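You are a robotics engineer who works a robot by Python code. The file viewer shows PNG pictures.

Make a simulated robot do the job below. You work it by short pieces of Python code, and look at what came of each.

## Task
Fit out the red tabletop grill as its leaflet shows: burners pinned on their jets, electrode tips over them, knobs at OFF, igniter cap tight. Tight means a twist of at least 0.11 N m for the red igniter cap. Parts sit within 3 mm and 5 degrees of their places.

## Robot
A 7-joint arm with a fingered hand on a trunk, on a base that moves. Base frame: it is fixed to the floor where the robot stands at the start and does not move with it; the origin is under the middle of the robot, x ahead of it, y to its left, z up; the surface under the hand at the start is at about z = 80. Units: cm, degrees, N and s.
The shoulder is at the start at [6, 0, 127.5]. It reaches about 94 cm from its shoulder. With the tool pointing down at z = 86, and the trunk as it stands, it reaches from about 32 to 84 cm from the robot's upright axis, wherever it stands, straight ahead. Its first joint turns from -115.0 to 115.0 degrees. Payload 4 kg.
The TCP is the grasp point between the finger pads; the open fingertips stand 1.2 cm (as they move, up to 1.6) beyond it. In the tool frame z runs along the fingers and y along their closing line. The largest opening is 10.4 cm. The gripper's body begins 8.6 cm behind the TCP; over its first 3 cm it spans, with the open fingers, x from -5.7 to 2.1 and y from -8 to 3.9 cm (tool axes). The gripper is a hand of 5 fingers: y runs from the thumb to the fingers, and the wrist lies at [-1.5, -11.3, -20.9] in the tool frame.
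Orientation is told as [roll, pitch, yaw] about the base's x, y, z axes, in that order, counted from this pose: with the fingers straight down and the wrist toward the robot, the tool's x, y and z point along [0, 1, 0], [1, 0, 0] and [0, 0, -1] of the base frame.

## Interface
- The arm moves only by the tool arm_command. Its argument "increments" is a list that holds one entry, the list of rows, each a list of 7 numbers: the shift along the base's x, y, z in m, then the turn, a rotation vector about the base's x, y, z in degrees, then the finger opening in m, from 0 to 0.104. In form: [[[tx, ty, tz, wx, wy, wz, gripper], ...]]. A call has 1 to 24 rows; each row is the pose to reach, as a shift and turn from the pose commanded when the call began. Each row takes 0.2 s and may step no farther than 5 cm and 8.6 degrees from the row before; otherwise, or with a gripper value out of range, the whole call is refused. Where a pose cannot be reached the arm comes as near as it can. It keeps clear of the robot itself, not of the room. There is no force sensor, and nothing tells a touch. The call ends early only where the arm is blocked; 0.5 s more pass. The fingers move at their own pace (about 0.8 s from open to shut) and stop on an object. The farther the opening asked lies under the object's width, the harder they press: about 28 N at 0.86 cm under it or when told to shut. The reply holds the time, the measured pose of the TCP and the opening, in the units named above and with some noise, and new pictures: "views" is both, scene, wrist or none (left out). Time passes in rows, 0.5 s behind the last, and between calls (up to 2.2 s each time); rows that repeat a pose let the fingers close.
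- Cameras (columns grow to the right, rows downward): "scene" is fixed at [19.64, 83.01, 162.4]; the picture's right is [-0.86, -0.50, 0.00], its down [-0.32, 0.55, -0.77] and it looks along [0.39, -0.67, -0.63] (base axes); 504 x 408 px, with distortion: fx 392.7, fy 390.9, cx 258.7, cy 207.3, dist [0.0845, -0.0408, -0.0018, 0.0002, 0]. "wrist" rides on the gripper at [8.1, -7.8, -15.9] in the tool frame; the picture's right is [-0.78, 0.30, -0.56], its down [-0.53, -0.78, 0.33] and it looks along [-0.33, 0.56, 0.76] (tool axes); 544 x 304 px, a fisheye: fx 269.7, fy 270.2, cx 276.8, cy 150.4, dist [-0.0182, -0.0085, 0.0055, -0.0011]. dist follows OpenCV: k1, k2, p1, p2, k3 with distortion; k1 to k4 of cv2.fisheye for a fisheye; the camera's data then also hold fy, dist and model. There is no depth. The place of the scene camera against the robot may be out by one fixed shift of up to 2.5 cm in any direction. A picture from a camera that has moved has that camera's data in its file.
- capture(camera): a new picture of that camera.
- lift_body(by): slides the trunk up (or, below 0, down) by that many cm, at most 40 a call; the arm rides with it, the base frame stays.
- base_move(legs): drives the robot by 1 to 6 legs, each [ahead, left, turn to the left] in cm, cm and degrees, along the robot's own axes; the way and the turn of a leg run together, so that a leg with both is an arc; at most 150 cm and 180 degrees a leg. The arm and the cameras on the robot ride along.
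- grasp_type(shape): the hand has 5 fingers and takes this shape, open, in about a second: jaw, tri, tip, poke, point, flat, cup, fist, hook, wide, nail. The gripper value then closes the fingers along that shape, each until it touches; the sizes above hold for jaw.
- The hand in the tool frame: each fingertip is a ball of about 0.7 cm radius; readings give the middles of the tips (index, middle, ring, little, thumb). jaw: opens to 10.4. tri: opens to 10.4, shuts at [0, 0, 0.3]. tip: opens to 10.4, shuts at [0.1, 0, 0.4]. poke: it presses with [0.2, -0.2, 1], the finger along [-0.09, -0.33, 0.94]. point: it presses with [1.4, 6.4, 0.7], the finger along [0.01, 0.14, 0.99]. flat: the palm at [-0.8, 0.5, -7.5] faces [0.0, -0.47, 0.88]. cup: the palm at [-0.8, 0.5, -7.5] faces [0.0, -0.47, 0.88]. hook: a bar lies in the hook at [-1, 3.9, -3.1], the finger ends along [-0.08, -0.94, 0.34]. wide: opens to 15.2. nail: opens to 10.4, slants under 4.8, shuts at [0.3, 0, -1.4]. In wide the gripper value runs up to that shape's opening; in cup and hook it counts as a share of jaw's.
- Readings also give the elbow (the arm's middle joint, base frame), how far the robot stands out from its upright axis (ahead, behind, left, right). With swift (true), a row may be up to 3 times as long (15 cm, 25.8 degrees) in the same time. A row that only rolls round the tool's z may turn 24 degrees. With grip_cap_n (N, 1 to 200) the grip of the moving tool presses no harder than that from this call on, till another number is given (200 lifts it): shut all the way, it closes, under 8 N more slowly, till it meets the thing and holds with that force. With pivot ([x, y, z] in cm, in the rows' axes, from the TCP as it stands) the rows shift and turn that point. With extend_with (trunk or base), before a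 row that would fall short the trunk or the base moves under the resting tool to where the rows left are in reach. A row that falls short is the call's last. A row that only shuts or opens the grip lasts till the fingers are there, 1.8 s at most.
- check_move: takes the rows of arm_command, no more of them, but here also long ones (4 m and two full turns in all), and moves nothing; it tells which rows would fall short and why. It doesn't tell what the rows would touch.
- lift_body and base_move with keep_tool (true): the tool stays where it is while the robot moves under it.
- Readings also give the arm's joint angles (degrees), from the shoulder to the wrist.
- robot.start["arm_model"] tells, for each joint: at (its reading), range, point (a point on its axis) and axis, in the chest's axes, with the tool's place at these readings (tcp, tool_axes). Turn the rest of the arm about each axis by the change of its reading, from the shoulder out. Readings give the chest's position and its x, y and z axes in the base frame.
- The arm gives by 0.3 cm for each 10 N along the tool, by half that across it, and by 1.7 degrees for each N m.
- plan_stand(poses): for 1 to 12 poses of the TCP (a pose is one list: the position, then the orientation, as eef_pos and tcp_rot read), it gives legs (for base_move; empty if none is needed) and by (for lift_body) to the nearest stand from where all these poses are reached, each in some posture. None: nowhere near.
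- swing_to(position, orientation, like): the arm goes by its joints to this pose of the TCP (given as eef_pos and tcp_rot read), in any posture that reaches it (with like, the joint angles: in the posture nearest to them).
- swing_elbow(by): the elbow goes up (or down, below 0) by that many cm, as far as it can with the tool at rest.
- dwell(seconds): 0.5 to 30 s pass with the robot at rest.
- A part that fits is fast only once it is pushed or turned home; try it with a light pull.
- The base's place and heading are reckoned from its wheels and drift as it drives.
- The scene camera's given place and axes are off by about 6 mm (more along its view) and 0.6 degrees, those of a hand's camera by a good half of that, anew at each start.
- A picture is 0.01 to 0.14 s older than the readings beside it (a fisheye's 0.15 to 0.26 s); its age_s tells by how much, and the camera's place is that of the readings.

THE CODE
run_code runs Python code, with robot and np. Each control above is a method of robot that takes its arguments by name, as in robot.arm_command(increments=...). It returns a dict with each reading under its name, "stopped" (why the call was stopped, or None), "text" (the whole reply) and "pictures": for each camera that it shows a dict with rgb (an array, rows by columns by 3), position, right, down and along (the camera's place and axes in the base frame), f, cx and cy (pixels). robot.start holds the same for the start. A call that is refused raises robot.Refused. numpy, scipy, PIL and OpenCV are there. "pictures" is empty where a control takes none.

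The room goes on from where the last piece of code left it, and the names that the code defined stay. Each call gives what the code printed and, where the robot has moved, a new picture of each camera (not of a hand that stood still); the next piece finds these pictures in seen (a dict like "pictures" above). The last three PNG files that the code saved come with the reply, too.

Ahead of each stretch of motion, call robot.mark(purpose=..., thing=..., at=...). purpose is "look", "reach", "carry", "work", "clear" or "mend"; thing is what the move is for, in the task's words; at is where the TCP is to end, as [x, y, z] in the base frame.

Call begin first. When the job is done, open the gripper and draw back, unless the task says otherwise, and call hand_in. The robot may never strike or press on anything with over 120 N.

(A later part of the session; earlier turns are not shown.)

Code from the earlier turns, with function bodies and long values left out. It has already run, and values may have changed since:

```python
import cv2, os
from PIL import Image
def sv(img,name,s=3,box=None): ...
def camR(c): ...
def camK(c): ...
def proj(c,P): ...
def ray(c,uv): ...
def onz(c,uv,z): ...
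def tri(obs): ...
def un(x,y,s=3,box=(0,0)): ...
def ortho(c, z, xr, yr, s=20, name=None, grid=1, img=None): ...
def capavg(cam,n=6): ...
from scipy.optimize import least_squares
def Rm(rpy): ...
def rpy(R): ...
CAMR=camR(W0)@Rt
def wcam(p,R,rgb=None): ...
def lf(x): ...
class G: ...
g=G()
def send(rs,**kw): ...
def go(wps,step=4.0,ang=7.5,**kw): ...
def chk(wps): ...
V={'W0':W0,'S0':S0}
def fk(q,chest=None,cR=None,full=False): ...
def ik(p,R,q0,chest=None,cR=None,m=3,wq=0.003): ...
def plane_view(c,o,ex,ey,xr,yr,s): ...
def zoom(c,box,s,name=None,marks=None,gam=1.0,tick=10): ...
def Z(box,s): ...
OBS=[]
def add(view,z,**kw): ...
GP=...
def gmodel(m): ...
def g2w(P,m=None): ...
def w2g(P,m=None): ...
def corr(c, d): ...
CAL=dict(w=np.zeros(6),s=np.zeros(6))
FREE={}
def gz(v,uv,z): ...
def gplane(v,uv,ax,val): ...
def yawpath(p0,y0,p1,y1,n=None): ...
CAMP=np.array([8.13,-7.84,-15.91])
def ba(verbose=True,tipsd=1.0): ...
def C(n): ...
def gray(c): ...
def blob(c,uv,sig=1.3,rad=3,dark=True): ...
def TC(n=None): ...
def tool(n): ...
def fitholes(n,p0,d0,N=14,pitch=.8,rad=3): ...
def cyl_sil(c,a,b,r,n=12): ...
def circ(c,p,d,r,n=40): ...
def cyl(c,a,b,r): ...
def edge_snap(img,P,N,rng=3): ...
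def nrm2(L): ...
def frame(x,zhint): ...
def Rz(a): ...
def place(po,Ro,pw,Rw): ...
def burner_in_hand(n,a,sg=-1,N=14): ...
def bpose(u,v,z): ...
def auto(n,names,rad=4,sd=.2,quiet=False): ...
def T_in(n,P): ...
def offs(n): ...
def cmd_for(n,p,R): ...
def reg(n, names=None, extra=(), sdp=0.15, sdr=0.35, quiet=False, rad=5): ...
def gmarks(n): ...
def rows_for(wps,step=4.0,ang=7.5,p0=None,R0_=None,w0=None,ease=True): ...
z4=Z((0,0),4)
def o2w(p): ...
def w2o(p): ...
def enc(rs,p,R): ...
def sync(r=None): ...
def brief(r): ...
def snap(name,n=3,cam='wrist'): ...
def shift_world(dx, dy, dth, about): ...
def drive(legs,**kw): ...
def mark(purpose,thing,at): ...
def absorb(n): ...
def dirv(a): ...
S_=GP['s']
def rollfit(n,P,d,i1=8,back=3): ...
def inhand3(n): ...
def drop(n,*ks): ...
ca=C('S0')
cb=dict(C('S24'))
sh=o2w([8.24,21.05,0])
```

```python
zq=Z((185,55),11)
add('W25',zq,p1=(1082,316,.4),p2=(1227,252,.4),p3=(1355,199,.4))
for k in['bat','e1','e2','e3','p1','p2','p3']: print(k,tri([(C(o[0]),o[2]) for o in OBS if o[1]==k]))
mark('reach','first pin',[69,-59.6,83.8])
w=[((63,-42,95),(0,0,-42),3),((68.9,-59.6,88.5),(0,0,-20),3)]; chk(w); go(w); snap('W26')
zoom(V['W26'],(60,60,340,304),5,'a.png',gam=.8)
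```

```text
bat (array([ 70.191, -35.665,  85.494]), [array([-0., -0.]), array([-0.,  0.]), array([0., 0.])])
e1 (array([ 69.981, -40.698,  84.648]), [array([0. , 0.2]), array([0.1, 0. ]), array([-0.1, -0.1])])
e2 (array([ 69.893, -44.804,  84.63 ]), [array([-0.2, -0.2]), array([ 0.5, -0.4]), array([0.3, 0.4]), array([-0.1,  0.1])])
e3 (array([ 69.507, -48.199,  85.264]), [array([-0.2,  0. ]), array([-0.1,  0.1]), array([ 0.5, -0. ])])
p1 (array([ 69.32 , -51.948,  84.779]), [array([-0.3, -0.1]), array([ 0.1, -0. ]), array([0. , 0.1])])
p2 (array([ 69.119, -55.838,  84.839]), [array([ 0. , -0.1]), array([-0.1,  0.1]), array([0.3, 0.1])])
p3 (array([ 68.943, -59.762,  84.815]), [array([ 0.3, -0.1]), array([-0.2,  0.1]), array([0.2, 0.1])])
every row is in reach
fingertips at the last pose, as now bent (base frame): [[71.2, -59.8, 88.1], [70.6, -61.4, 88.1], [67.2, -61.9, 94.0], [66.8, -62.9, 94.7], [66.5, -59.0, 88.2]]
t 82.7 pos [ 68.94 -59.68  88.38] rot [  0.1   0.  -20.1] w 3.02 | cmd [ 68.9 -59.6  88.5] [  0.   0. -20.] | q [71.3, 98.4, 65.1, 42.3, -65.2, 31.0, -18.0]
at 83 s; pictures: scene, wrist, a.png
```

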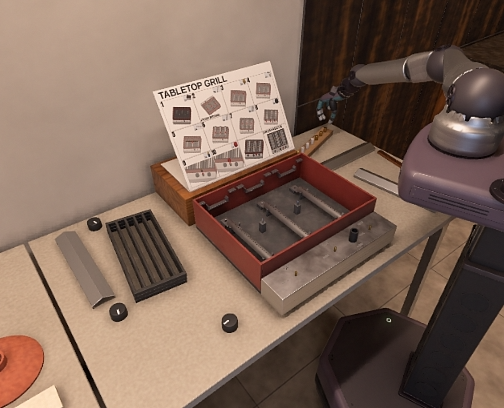

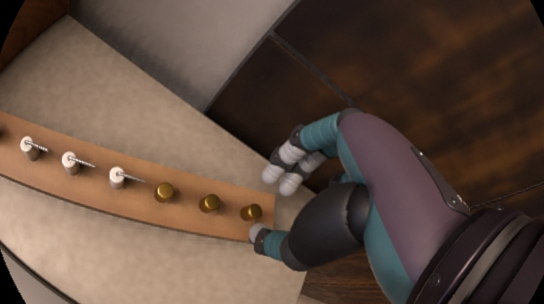

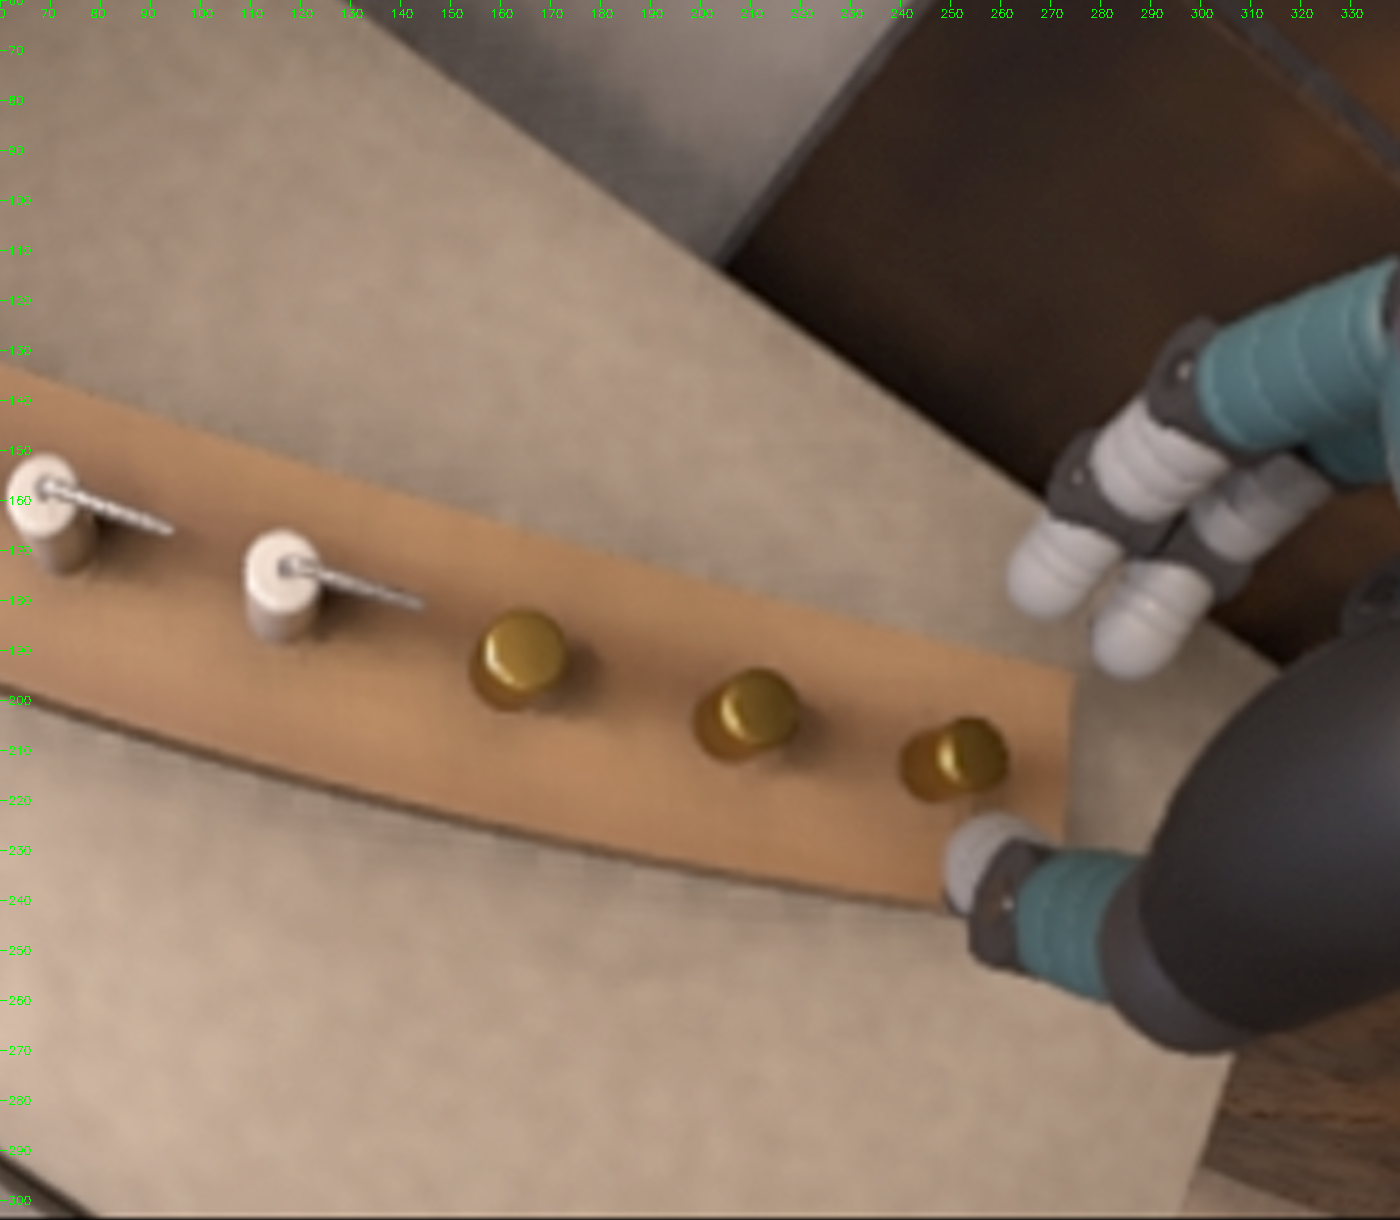

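```python
z5=Z((60,60),5)
add('W26',z5,e2=(45,495,.25),e3=(283,568,.25),p1=(525,651,.25),p2=(760,708,.25),p3=(973,754,.25),hFR=(1064,912,2)); drop('W26','hFR')
add('W26',lambda x,y:(x,y),e1=(26.3,143.5,.5))
drop('S0','e2','e3','p1','p2','p3')
for k in['bat','e1','e2','e3','p1','p2','p3']:
    FREE[k],res=tri([(C(o[0]),o[2]) for o in OBS if o[1]==k]); print(k,FREE[k],res)
c=C('W26'); mk=[]
for k in['p1','p2','p3']: mk+=cyl(c,FREE[k],FREE[k]*[1,1,0]+[0,0,82.3],.65)
for k in['e1','e2','e3']: mk+=cyl(c,FREE[k],FREE[k]*[1,1,0]+[0,0,82.3],.55)
zoom(V['W26'],(10,125,150,200),11,'a.png',marks=mk,gam=.8); zoom(V['W26'],(145,170,285,250),11,'b.png',marks=mk,gam=.7)
```

```text
bat [ 70.191 -35.665  85.494] [array([-0., -0.]), array([-0.,  0.]), array([0., 0.])]
e1 [ 69.965 -40.576  84.815] [array([-0.1,  0.2]), array([ 0.2, -0.6]), array([-0.1, -0.2]), array([0.6, 2.3])]
e2 [ 69.811 -44.618  84.779] [array([-0.3,  0.2]), array([ 0.3, -0.9]), array([-0.1,  0.5]), array([1.5, 2.4])]
e3 [ 69.632 -48.426  85.019] [array([-0.5, -0.2]), array([ 0.1, -0.3]), array([-0.4,  1.7])]
p1 [ 69.429 -52.383  84.398] [array([-0.2, -0.3]), array([-0.1, -0.1]), array([-0.3,  1.1])]
p2 [ 69.266 -56.34   84.402] [array([-0.1, -0.4]), array([-0.2, -0. ]), array([-0.3,  1. ])]
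p3 [ 69.105 -60.343  84.337] [array([ 0.1, -0.3]), array([-0.3, -0.1]), array([-0.3,  0.8])]
at 83 s; pictures: a.png, b.png
```

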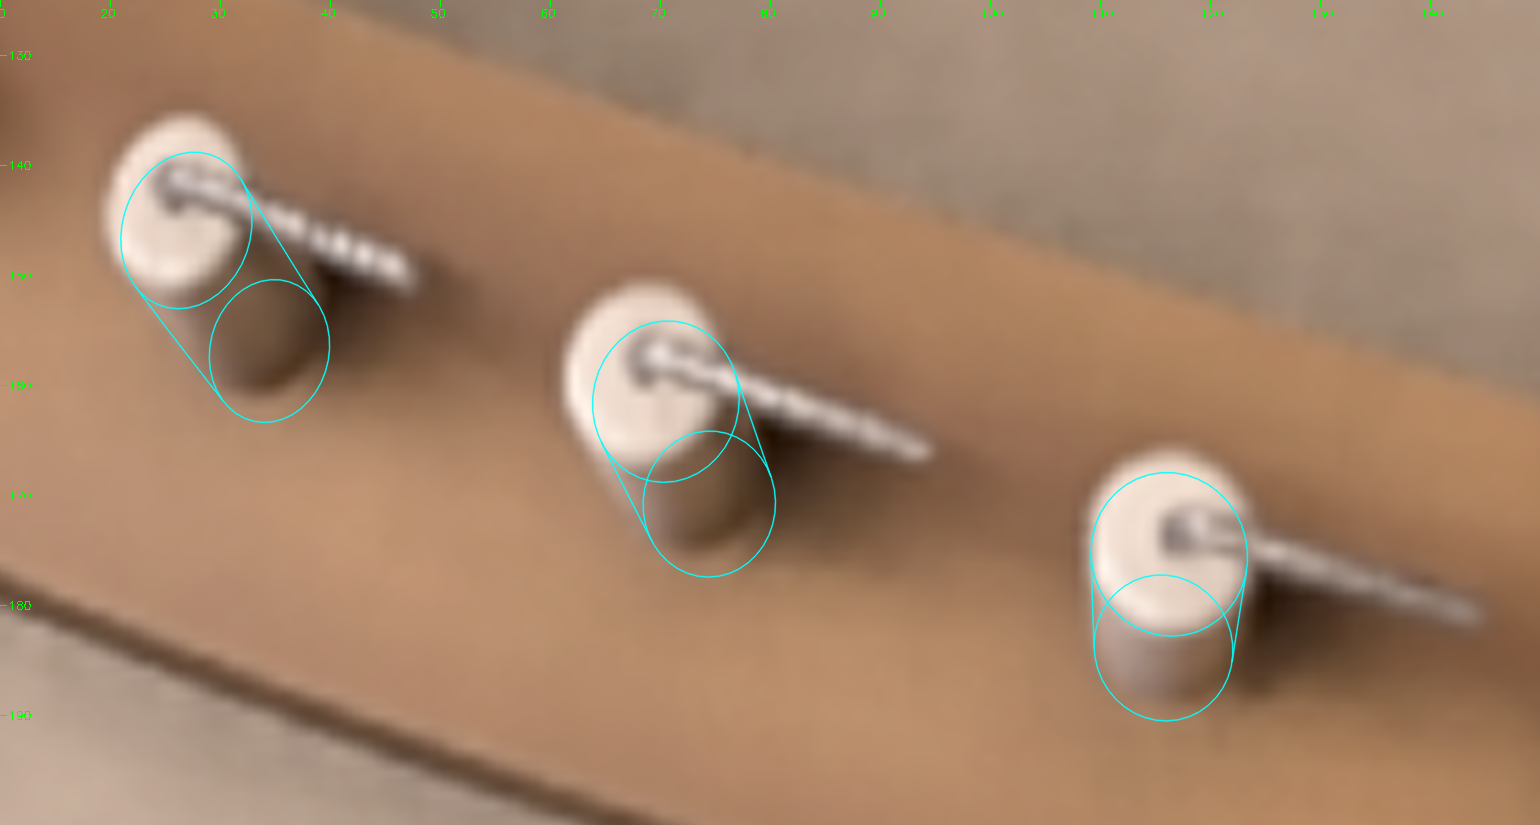

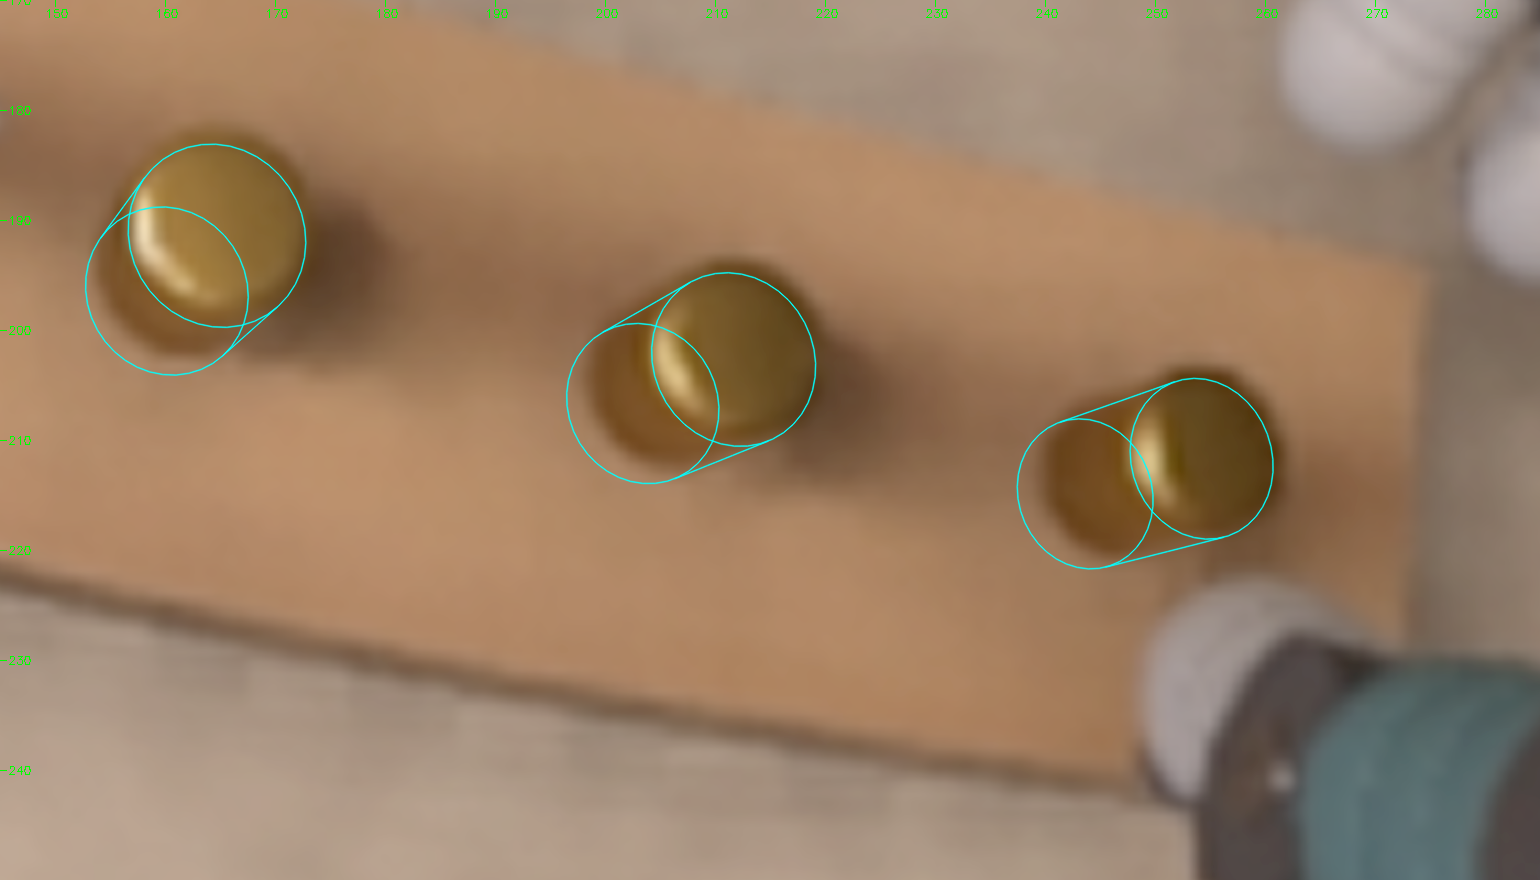

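```python
add('W26',Z((10,125),11),e1=(176,205,.4),e2=(642,374,.25),e3=(1170,539,.25)); add('W26',Z((145,170),11),p1=(222,222,.3),p2=(738,345,.3),p3=(1210,448,.3))
drop('W8b'); drop('W16'); drop('W17'); drop('W23'); drop('W11','xx')
VSD=[.12]*3+[.25]*3
import time; t0=time.time(); ba(); print(time.time()-t0)
c=C('W26'); mk=[]
for k in['p1','p2','p3']: mk+=cyl(c,FREE[k],FREE[k]-[0,0,1.8],.65)
for k in['e1','e2','e3']: mk+=cyl(c,FREE[k],FREE[k]-[0,0,2.4],.55)
zoom(V['W26'],(10,125,150,200),11,'a.png',marks=mk,gam=.8); zoom(V['W26'],(145,170,285,250),11,'b.png',marks=mk,gam=.7)
c=C('W25'); mk=[]
for k in['p1','p2','p3']: mk+=cyl(c,FREE[k],FREE[k]-[0,0,1.8],.65)
for k in['e1','e2','e3']: mk+=cyl(c,FREE[k],FREE[k]-[0,0,2.4],.55)
zoom(V['W25'],(185,55,325,160),11,'c.png',marks=mk,gam=.8); print(offs('W26'))
```

```text
x=56.81(0.04) y=0.50(0.04) psi=-21.76(0.10) s=13.91(0.02) padu=10.64(0.03) padz=84.06(0.10) socku=-11.90(0.03) sockv=-3.59(0.02) sockz=84.33(0.10) ru=6.01(0.03) fu=-9.62(0.03) pw=1.66(0.01) pz=85.70(0.10) pegu=1.49(0.03) pegv=6.94(0.02) pegz=87.77(0.10) a=15.96(0.04) b=21.38(0.04) rimz=92.60(0.10) ai=15.46(0.36) bi=20.83(0.29) flz=82.98(0.47) stemu=-20.55(0.05) stemz=89.12(0.11) tubeu=-20.59(0.06) tubev=-6.95(0.06) tubez=91.20(0.12) panu=-24.20(0.09) panz=87.66(0.15)
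wrist [ 0.23 -0.25 -0.03  0.49 -0.1   0.03] [0.05 0.05 0.08 0.1  0.1  0.1 ] scene [ 1.67 -0.32 -0.26  0.09  0.08 -0.35] [0.29 0.3  0.28 0.14 0.14 0.12] rms 0.6598993451707891
{'W0': [0.02, 0.05, -0.06, -0.07, 0.04, -0.03], 'W1': [0.06, 0.11, 0.08, -0.04, -0.09, -0.05], 'W10': [0.07, 0.08, -0.08, -0.17, 0.17, 0.18], 'W11': [0.11, 0.03, 0.02, -0.19, -0.14, -0.15], 'W12': [0.05, 0.13, -0.07, -0.11, 0.02, -0.03], 'W14': [0.05, -0.11, 0.14, 0.07, 0.07, 0.02], 'W15': [0.05, -0.06, 0.24, 0.01, 0.17, 0.02], 'W18': [-0.09, 0.03, -0.04, -0.09, -0.16, 0.02], 'W2': [-0.08, 0.15, 0.06, -0.12, -0.42, -0.37], 'W20': [-0.05, 0.02, -0.02, 0.11, -0.01, 0.16], 'W21': [0.05, 0.01, -0.14, 0.35, 0.21, -0.0], 'W22': [0.05, 0.03, -0.03, 0.3, 0.18, 0.08], 'W24': [0.02, -0.01, 0.07, -0.11, 0.13, 0.02], 'W25': [-0.0, 0.02, 0.05, -0.03, -0.02, 0.01], 'W26': [0.03, 0.15, 0.06, -0.18, 0.07, -0.08], 'W3': [0.07, -0.02, -0.04, -0.01, 0.21, -0.07], 'W4': [-0.03, 0.0, -0.15, 0.17, -0.32, -0.18], 'W5': [-0.03, -0.04, -0.05, 0.08, -0.08, 0.02], 'W6': [-0.02, -0.03, 0.0, 0.02, -0.04, 0.01], 'W7': [-0.05, -0.23, 0.0, -0.35, 0.25, 0.49]}
{'b1hole': [26.69, -17.53, 80.85], 'bat': [70.1, -35.63, 85.61], 'bh1': [43.89, -30.85, 82.45], 'bh13': [36.33, -25.0, 82.34], 'bh7': [40.13, -27.93, 82.46], 'cap': [55.18, -26.72, 82.87], 'e1': [69.92, -40.68, 84.73], 'e2': [69.73, -44.66, 84.82], 'e3': [69.57, -48.61, 84.85], 'grBR': [95.37, 16.63, 83.88], 'grFL': [76.14, 43.53, 83.59], 'grFR': [69.15, 31.68, 83.63], 'hFR': [66.46, -63.43, 82.47], 'hNR': [67.87, -32.67, 82.08], 'lfBL': [83.65, 10.91, 91.55], 'lfBR': [67.47, -27.71, 91.73], 'lfTL': [97.2, 5.22, 117.81], 'lfTR': [81.56, -33.67, 117.83], 'p1': [69.38, -52.61, 84.2], 'p2': [69.23, -56.57, 84.22], 'p3': [69.07, -60.67, 84.09], 'tAf': [46.67, -43.7, 81.35], 'tAn':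 [47.9, -38.13, 81.28], 'tAr': [47.27, -40.99, 82.61], 'tBn': [58.22, -31.94, 81.54], 'tBn2': [47.13, -59.98, 81.63], 'tBr': [60.88, -32.97, 82.92], 'tBr2': [49.9, -60.48, 83.2], 'tabC': [72.1, -72.41, 80.96]}
[('W0', 'panBR', array([ 1.7, -0.7])), ('W1', 'lfBL', array([ 0.2, -1. ])), ('W10', 'fMr', array([-1. , -0.3])), ('W11', 'rimFL', array([-0.2, -1.6])), ('W2', 'lfBL', array([0.3, 1.2])), ('W20', 'rMr', array([ 0.5, -1.3])), ('W20', 'rimFR', array([0.5, 1. ])), ('T', 'tip', array([-1.5, -1.2])), ('T', 'tip', array([-1.1,  0.9])), ('T', 'tip', array([ 0.4, -1.2]))]
44.40638017654419
(array([ 0.25 , -0.008,  0.06 ]), array([[ 1.   , -0.002, -0.003],
       [ 0.002,  1.   , -0.006],
       [ 0.003,  0.006,  1.   ]]))
at 83 s; pictures: a.png, b.png, c.png
```

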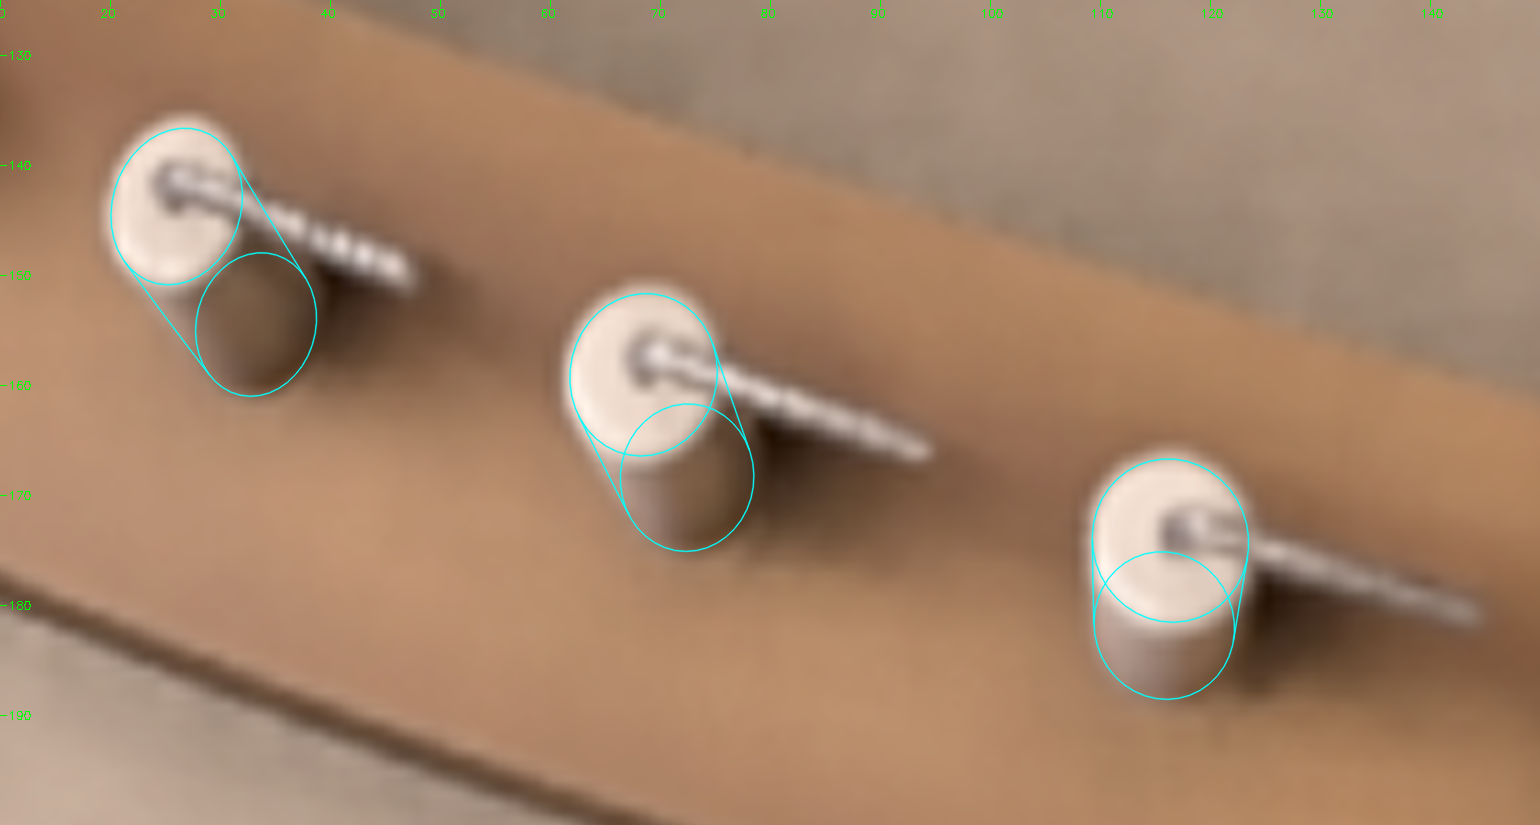

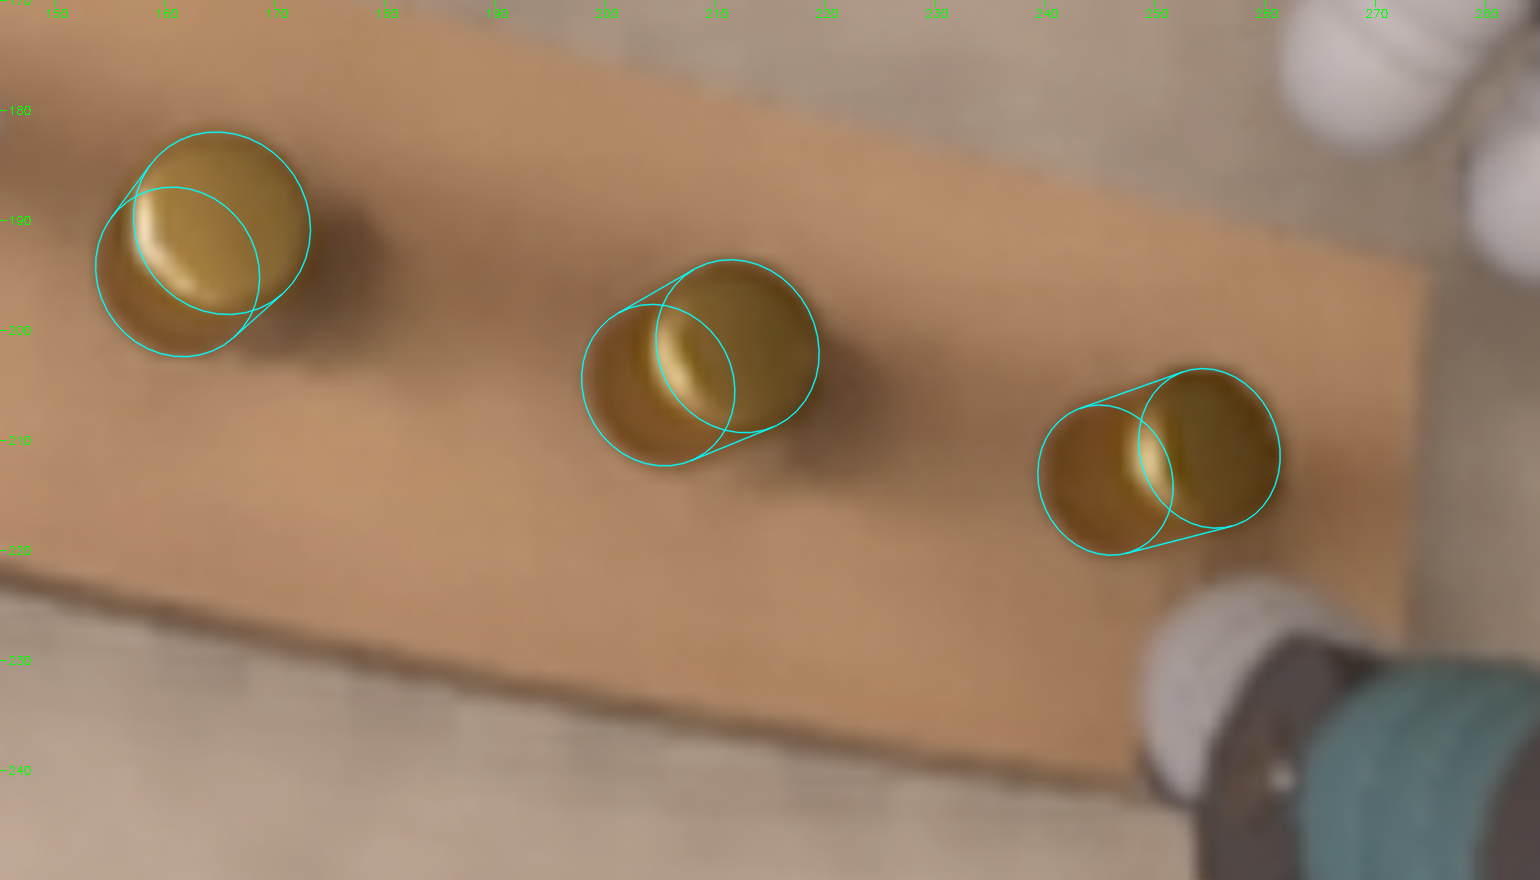

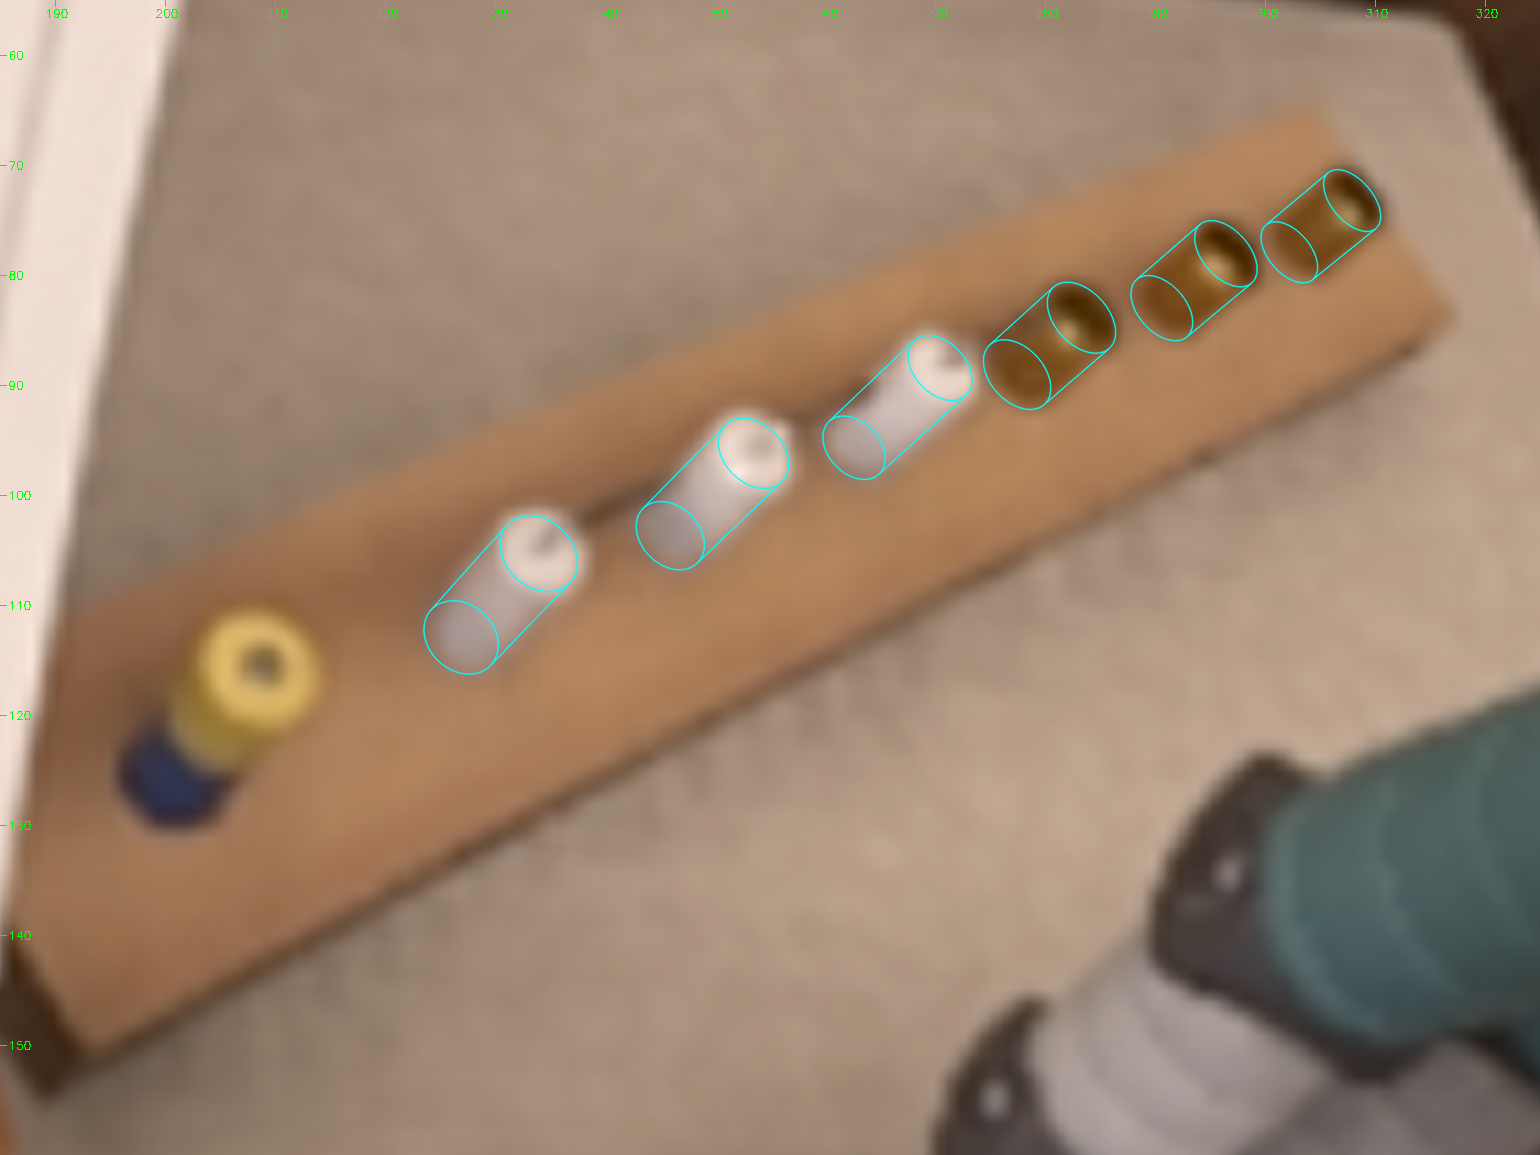

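```python
S_=GP['s']; U=Rz(GP['psi'])[:,0]; Vv=Rz(GP['psi'])[:,1]
R=Rm([0,0,-15]); pp=np.r_[FREE['p3'][:2],83.75]-R@np.array([0,.1,0])
p,Rc=cmd_for('W26',pp,R)
go([(p+[0,0,2],Rc,2.8,2),(p,None,2.8,1)]); snap('W27')
T=TC('W27'); print(g.last['fingertips'])
zoom(V['W27'],(180,140,330,270),9,'a.png',marks=cyl(T,[0,.1,-.4],[0,.1,1.3],.65)+[circ(T,t,T['position']-t,.68) for t in np.array(g.last['fingertips'])[[0,1,4]]],gam=.7)
```

```text
t 84.3 pos [ 69.15 -60.63  83.8 ] rot [  0.4   0.1 -14.8] w 2.91 | cmd [ 69.23 -60.65  83.81] [  0.4  -0.1 -14.9] | q [65.0, 107.2, 74.9, 24.2, -57.7, 36.7, -41.4] 
[[0.93, 2.1, 0.42], [-0.77, 2.17, 0.37], [-2.45, -0.71, -5.51], [-3.6, -0.82, -6.15], [-0.05, -2.3, 0.32]]
at 84 s; pictures: scene, wrist, a.png
```

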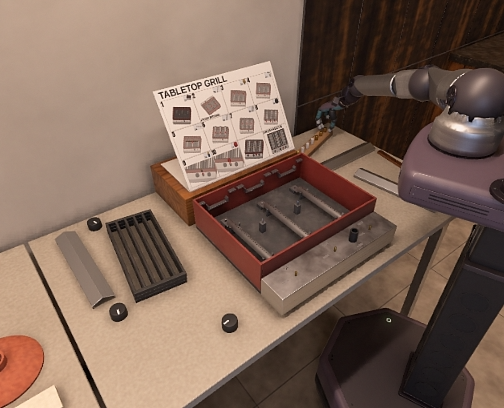

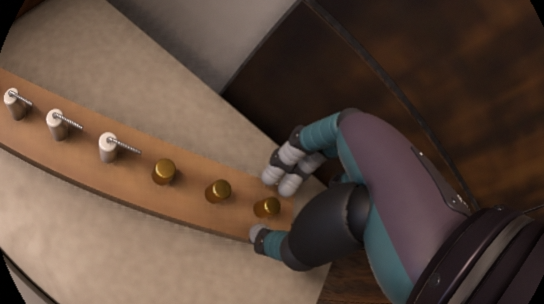

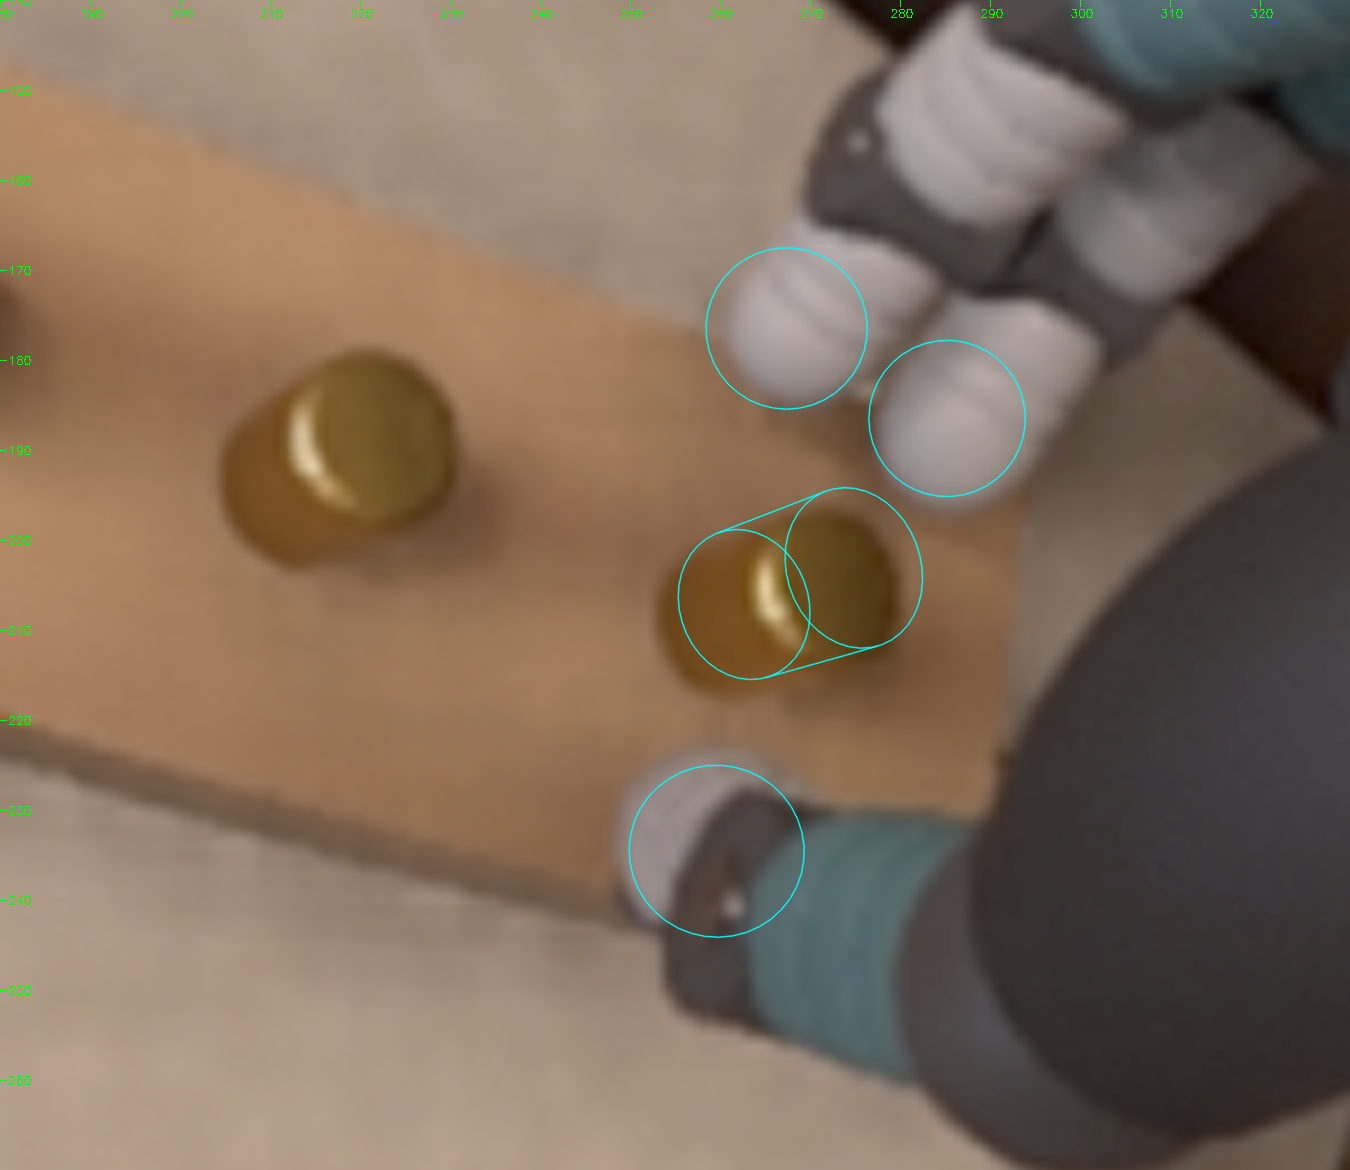

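```python
def cyl_outline(c,top,axis,r,h,n=36):
    # convex outline of a cylinder, with outward normals
    pts=np.vstack([circ(c,top,axis,r,48),circ(c,np.array(top)+np.array(axis)*h,axis,r,48)])
    return pts
def support(pts,N): return (pts@N.T).max(0)
def fit_cyl(c,img,top,axis,r,h,free='xy',mask=None,rng=2.5,prior=None,show=False):
    top=np.array(top,float); axis=np.array(axis,float); ang=np.linspace(0,2*np.pi,40,endpoint=False); x=np.zeros(5)
    e1=np.cross(axis,[0,1,0]); e1/=np.linalg.norm(e1); e2=np.cross(axis,e1)
    def pose(x):
        a=axis+e1*x[3]+e2*x[4]; return top+x[:3],a/np.linalg.norm(a)
    sd=np.array(prior or [1,1,1e-3,1e-4,1e-4])
    for it in range(4):
        pts=cyl_outline(c,*pose(x),r,h); hull=cv2.convexHull(pts.astype(np.float32))[:,0].astype(float)
        hull=np.vstack([hull,hull[:1]]); s=np.r_[0,np.cumsum(np.linalg.norm(np.diff(hull,axis=0),axis=1))]; t=np.linspace(0,s[-1],50,endpoint=False)
        Pp=np.stack([np.interp(t,s,hull[:,0]),np.interp(t,s,hull[:,1])],1); tg=np.roll(Pp,-1,0)-np.roll(Pp,1,0); N=np.stack([tg[:,1],-tg[:,0]],1); N/=np.linalg.norm(N,axis=1)[:,None]; N*=np.sign(((Pp-Pp.mean(0))*N).sum(1))[:,None]
        if mask is not None: k=mask(Pp,N); Pp,N=Pp[k],N[k]
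        E,stg=edge_snap(img,Pp,N,rng if it<2 else 1.5); wt=np.minimum(1,stg/8)
        rr=least_squares(lambda x:np.r_[(support(cyl_outline(c,*pose(x),r,h),N)-(E*N).sum(1))*wt/.4,x/sd],x,loss='soft_l1',x_scale=np.minimum(sd,1)); x=rr.x
    return pose(x)+(E,np.sqrt(np.mean(rr.fun[:-5]**2))*.4)
def reg_holder(n,keys):
    c=C(n)
    for k in keys:
        r_,h_={'p':(.65,1.7),'e':(.57,2.4),'b':(.7,3.1)}[k[0]]
        t,a,E,rms=fit_cyl(c,V[n]['rgb'],FREE[k],[0,0,-1],r_,h_,rng=3.5); add(n,lambda x,y:(x,y),**{k:tuple(proj(c,t))+(.3,)}); print(k,(t-FREE[k]).round(2),round(rms,2),end='; ')
    reg(n,sdp=.2,sdr=.3)
reg_holder('W27',['p1','p2','p3','e3','e2','e1']); print(T_in('W27',FREE['p3']))
```

```text
p1 [ 0.05 -0.06  0.  ] 0.65; p2 [ 0.02 -0.05  0.  ] 0.54; p3 [0.06 0.04 0.  ] 0.42; e3 [ 0.01 -0.1  -0.  ] 0.58; e2 [ 0.05 -0.15 -0.  ] 0.67; e1 [ 0.06 -0.13 -0.  ] 0.69; W27 reg [-0.04 -0.03 -0.2  -0.08  0.14 -0.11] res {'p1': [0.0, 0.2], 'p2': [-0.3, -0.4], 'p3': [0.2, 0.4], 'e3': [0.2, -0.4], 'e2': [-0.2, -0.1], 'e1': [0.0, 0.3]} offs [ 0.16 -0.1  -0.33] [ 0.33 -0.18 -0.11]
[-0.109  0.034  0.046]
at 84 s; pictures: none, as the robot has not moved
```

```python
def rowfit(n,keys=('e1','e2','e3','p1','p2','p3'),sp=4.0):
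    c=corr(V[n],CAL['w']); ob={o[1]:o[2] for o in OBS if o[0]==n}; idx={'e1':0,'e2':1,'e3':2,'p1':3,'p2':4,'p3':5}
    def P(x): return np.array([np.r_[x[:2]+dirv(x[3])*sp*idx[k],x[2]+(.7 if k[0]=='e' else 0)] for k in keys])
    r=least_squares(lambda x:(proj(c,P(x))-[ob[k] for k in keys]).ravel(),[69.9,-40.7,84.1,-92.5]); print(n,r.x,r.fun.round(1),'p3',P(r.x)[-1]); return P(r.x)
reg_holder('W26',['p1','p2','p3','e3','e2','e1'])
for n in['W26','W27']:
    P=rowfit(n); c=V[n]; R=camR(c).T@CAMR; p=c['position']-R@CAMP; print('  tool',p,'p3 in tool',(P[-1]-p)@R)
```

```text
p1 [0.03 0.03 0.  ] 0.74; p2 [-0.02 -0.06  0.  ] 0.58; p3 [-0.01 -0.    0.  ] 0.4; e3 [-0.   -0.01  0.  ] 0.5; e2 [0.02 0.   0.  ] 0.7; e1 [0.04 0.   0.  ] 0.65; W26 reg [ 0.03  0.18  0.08 -0.08  0.02 -0.15] res {'p1': [0.4, 0.4], 'p2': [-0.5, -0.3], 'p3': [0.1, 0.1], 'e3': [-0.0, -0.2], 'e2': [0.0, -0.0], 'e1': [-0.0, 0.1]} offs [ 0.24 -0.01  0.09] [ 0.32 -0.14 -0.  ]
W26 [ 70.105 -40.526  84.183 -92.463] [-0.4 -0.1  0.1 -0.   0.4 -0.   0.5  0.4 -0.4 -0.2 -0.2 -0.1] p3 [ 69.246 -60.508  84.183]
  tool [ 68.818 -59.473  88.513] p3 in tool [-0.808  0.751  4.334]
W27 [ 70.018 -40.724  83.937 -92.407] [-0.3 -0.1 -0.1 -0.1  0.6 -0.1  0.1  0.3 -0.2 -0.2 -0.2  0.1] p3 [ 69.178 -60.706  83.937]
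  tool [ 69.156 -60.635  83.973] p3 in tool [-0.063  0.039  0.036]
at 84 s; pictures: none, as the robot has not moved
```

```python
go([(g.p+[-.05,-.03,-.27],None,2.8)]); go([(None,None,0)],grip_cap_n=20); print(g.last['fingertips']); snap('W28')
mark('carry','first pin',g2w([GP['padu'],S_,85.6]))
go([(g.p+[0,0,2],None,0,.8),(g.p+[0,0,5],None,0,2)]); print(g.last['fingertips']); snap('W29')
Image.fromarray(np.hstack([zoom(V[n],(225,160,310,250),9,gam=.7,marks=cyl(T,[0,.1,-.4],[0,.1,1.3],.65)) for n in['W28','W29']])).save('a.png')
zoom(V['W29'],(225,160,310,250),12,'b.png',gam=.7)
```

```text
t 85.1 pos [ 69.1  -60.58  83.71] rot [  0.4   0.1 -14.8] w 2.91 | cmd [ 69.18 -60.68  83.54] [  0.4  -0.1 -14.9] | q [64.7, 107.5, 75.1, 23.6, -57.5, 36.7, -42.0] 
t 86.5 pos [ 69.11 -60.58  83.73] rot [  0.4   0.1 -14.8] w 0.67 | cmd [ 69.18 -60.68  83.54] [  0.4  -0.1 -14.9] | q [64.7, 107.5, 75.0, 23.7, -57.5, 36.7, -41.9] 
[[0.81, 0.89, 0.38], [-0.88, 0.96, 0.4], [-2.45, -0.71, -5.51], [-3.6, -0.82, -6.15], [0.01, -1.34, 0.36]]
t 88.2 pos [ 69.12 -60.73  88.63] rot [  0.4   0.  -14.8] w 0.68 | cmd [ 69.18 -60.68  88.54] [  0.4  -0.1 -14.9] | q [69.3, 101.8, 72.9, 33.7, -61.6, 37.4, -33.2] 
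[[0.85, 0.89, 0.25], [-0.95, 0.86, 0.46], [-2.51, -0.46, -6.51], [-3.75, -0.48, -7.05], [0.09, -0.96, 0.23]]
at 88 s; pictures: scene, wrist, a.png, b.png
```

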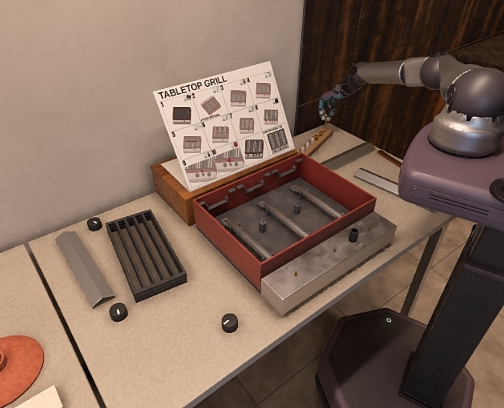

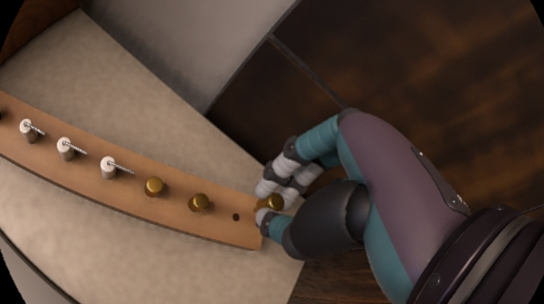

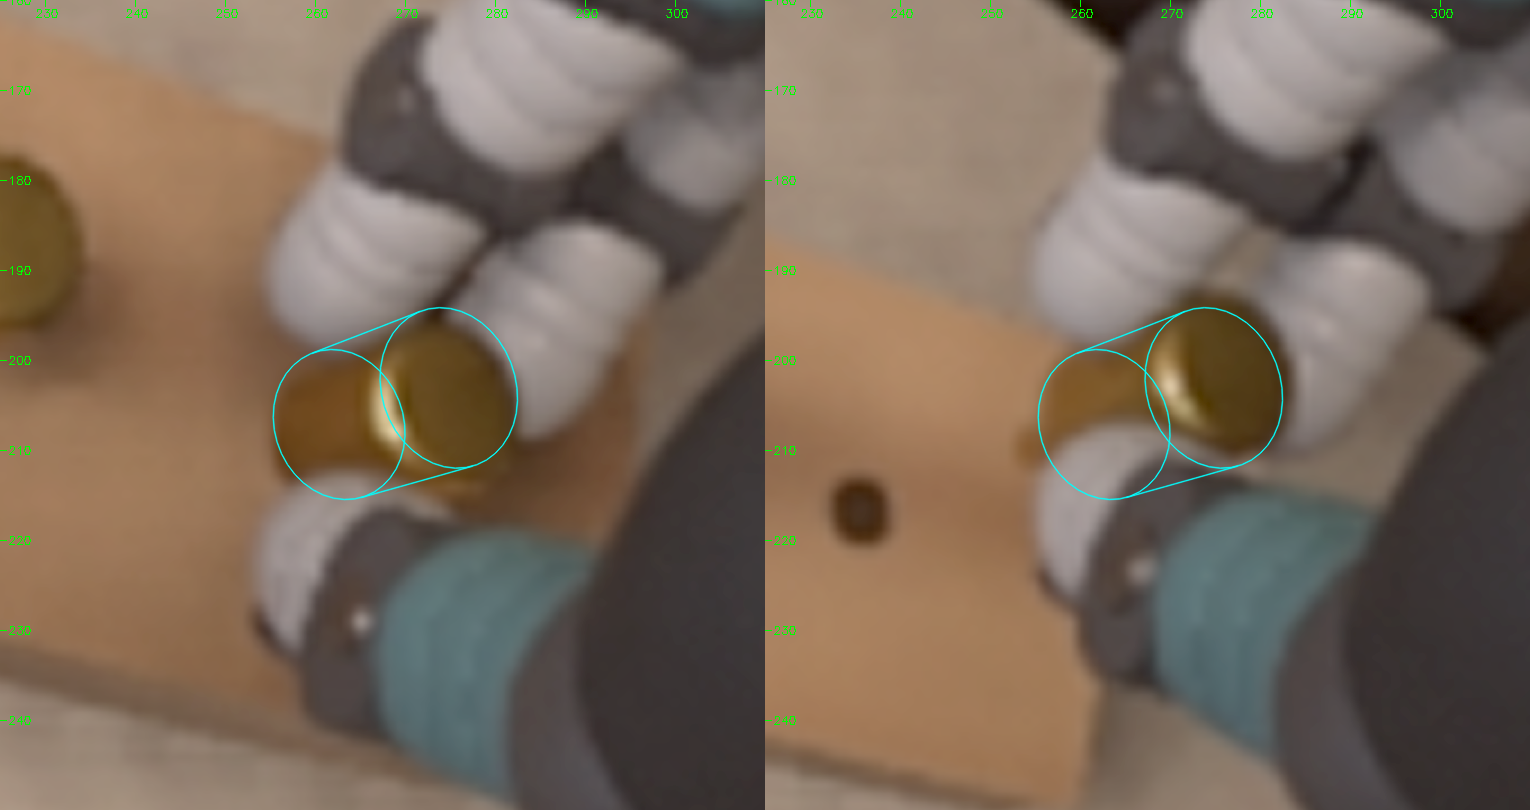

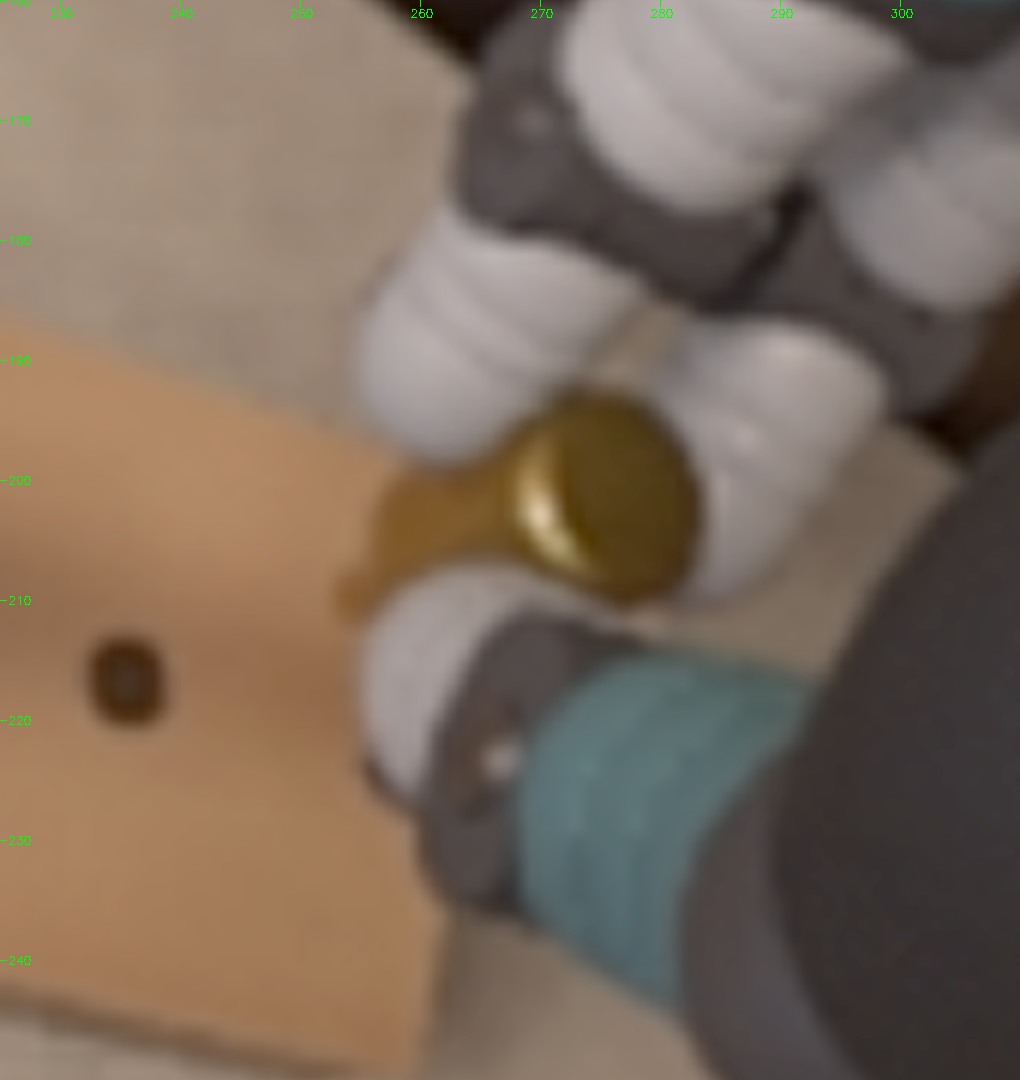

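```python
T=TC('W29'); zz=Z((225,160),12)
for z in(-.6,-.45,-.3,-.15): print('top',onz(T,zz(608,494),z))
for z in(2.2,2.4,2.6,2.8): print('tip',onz(T,zz(358,603),z))
T8=TC('W28'); print('W28 top',[onz(T8,Z((225,160),9)(440,400),z) for z in(-.4,-.25,-.1)])
pL=g2w([GP['padu'],S_,89.3]); Rp=Rm([0,0,GP['psi']-85])
w=[((64,-50,96),(0,0,-28),0),((58,-30,99),(0,0,-55),0),((62,-5,98),(0,0,-90),0),(pL+[-.5,0,6],Rp,0),(pL,Rp,0,2.5)]
chk(w)
```

```text
top [ 0.097  0.156 -0.6  ]
top [ 0.019  0.231 -0.45 ]
top [-0.058  0.306 -0.3  ]
top [-0.135  0.38  -0.15 ]
tip [ 0.13  -0.083  2.2  ]
tip [ 0.043 -0.001  2.4  ]
tip [-0.044  0.081  2.6  ]
tip [-0.131  0.162  2.8  ]
W28 top [array([ 0.042, -0.041, -0.4  ]), array([-0.035,  0.031, -0.25 ]), array([-0.111,  0.103, -0.1  ])]
every row is in reach
fingertips at the last pose, as now bent (base frame): [[72.4, 8.1, 89.0], [70.7, 8.7, 88.9], [69.5, 10.4, 95.8], [68.4, 10.8, 96.3], [72.2, 10.1, 89.1]]
at 88 s; pictures: scene, wrist
```

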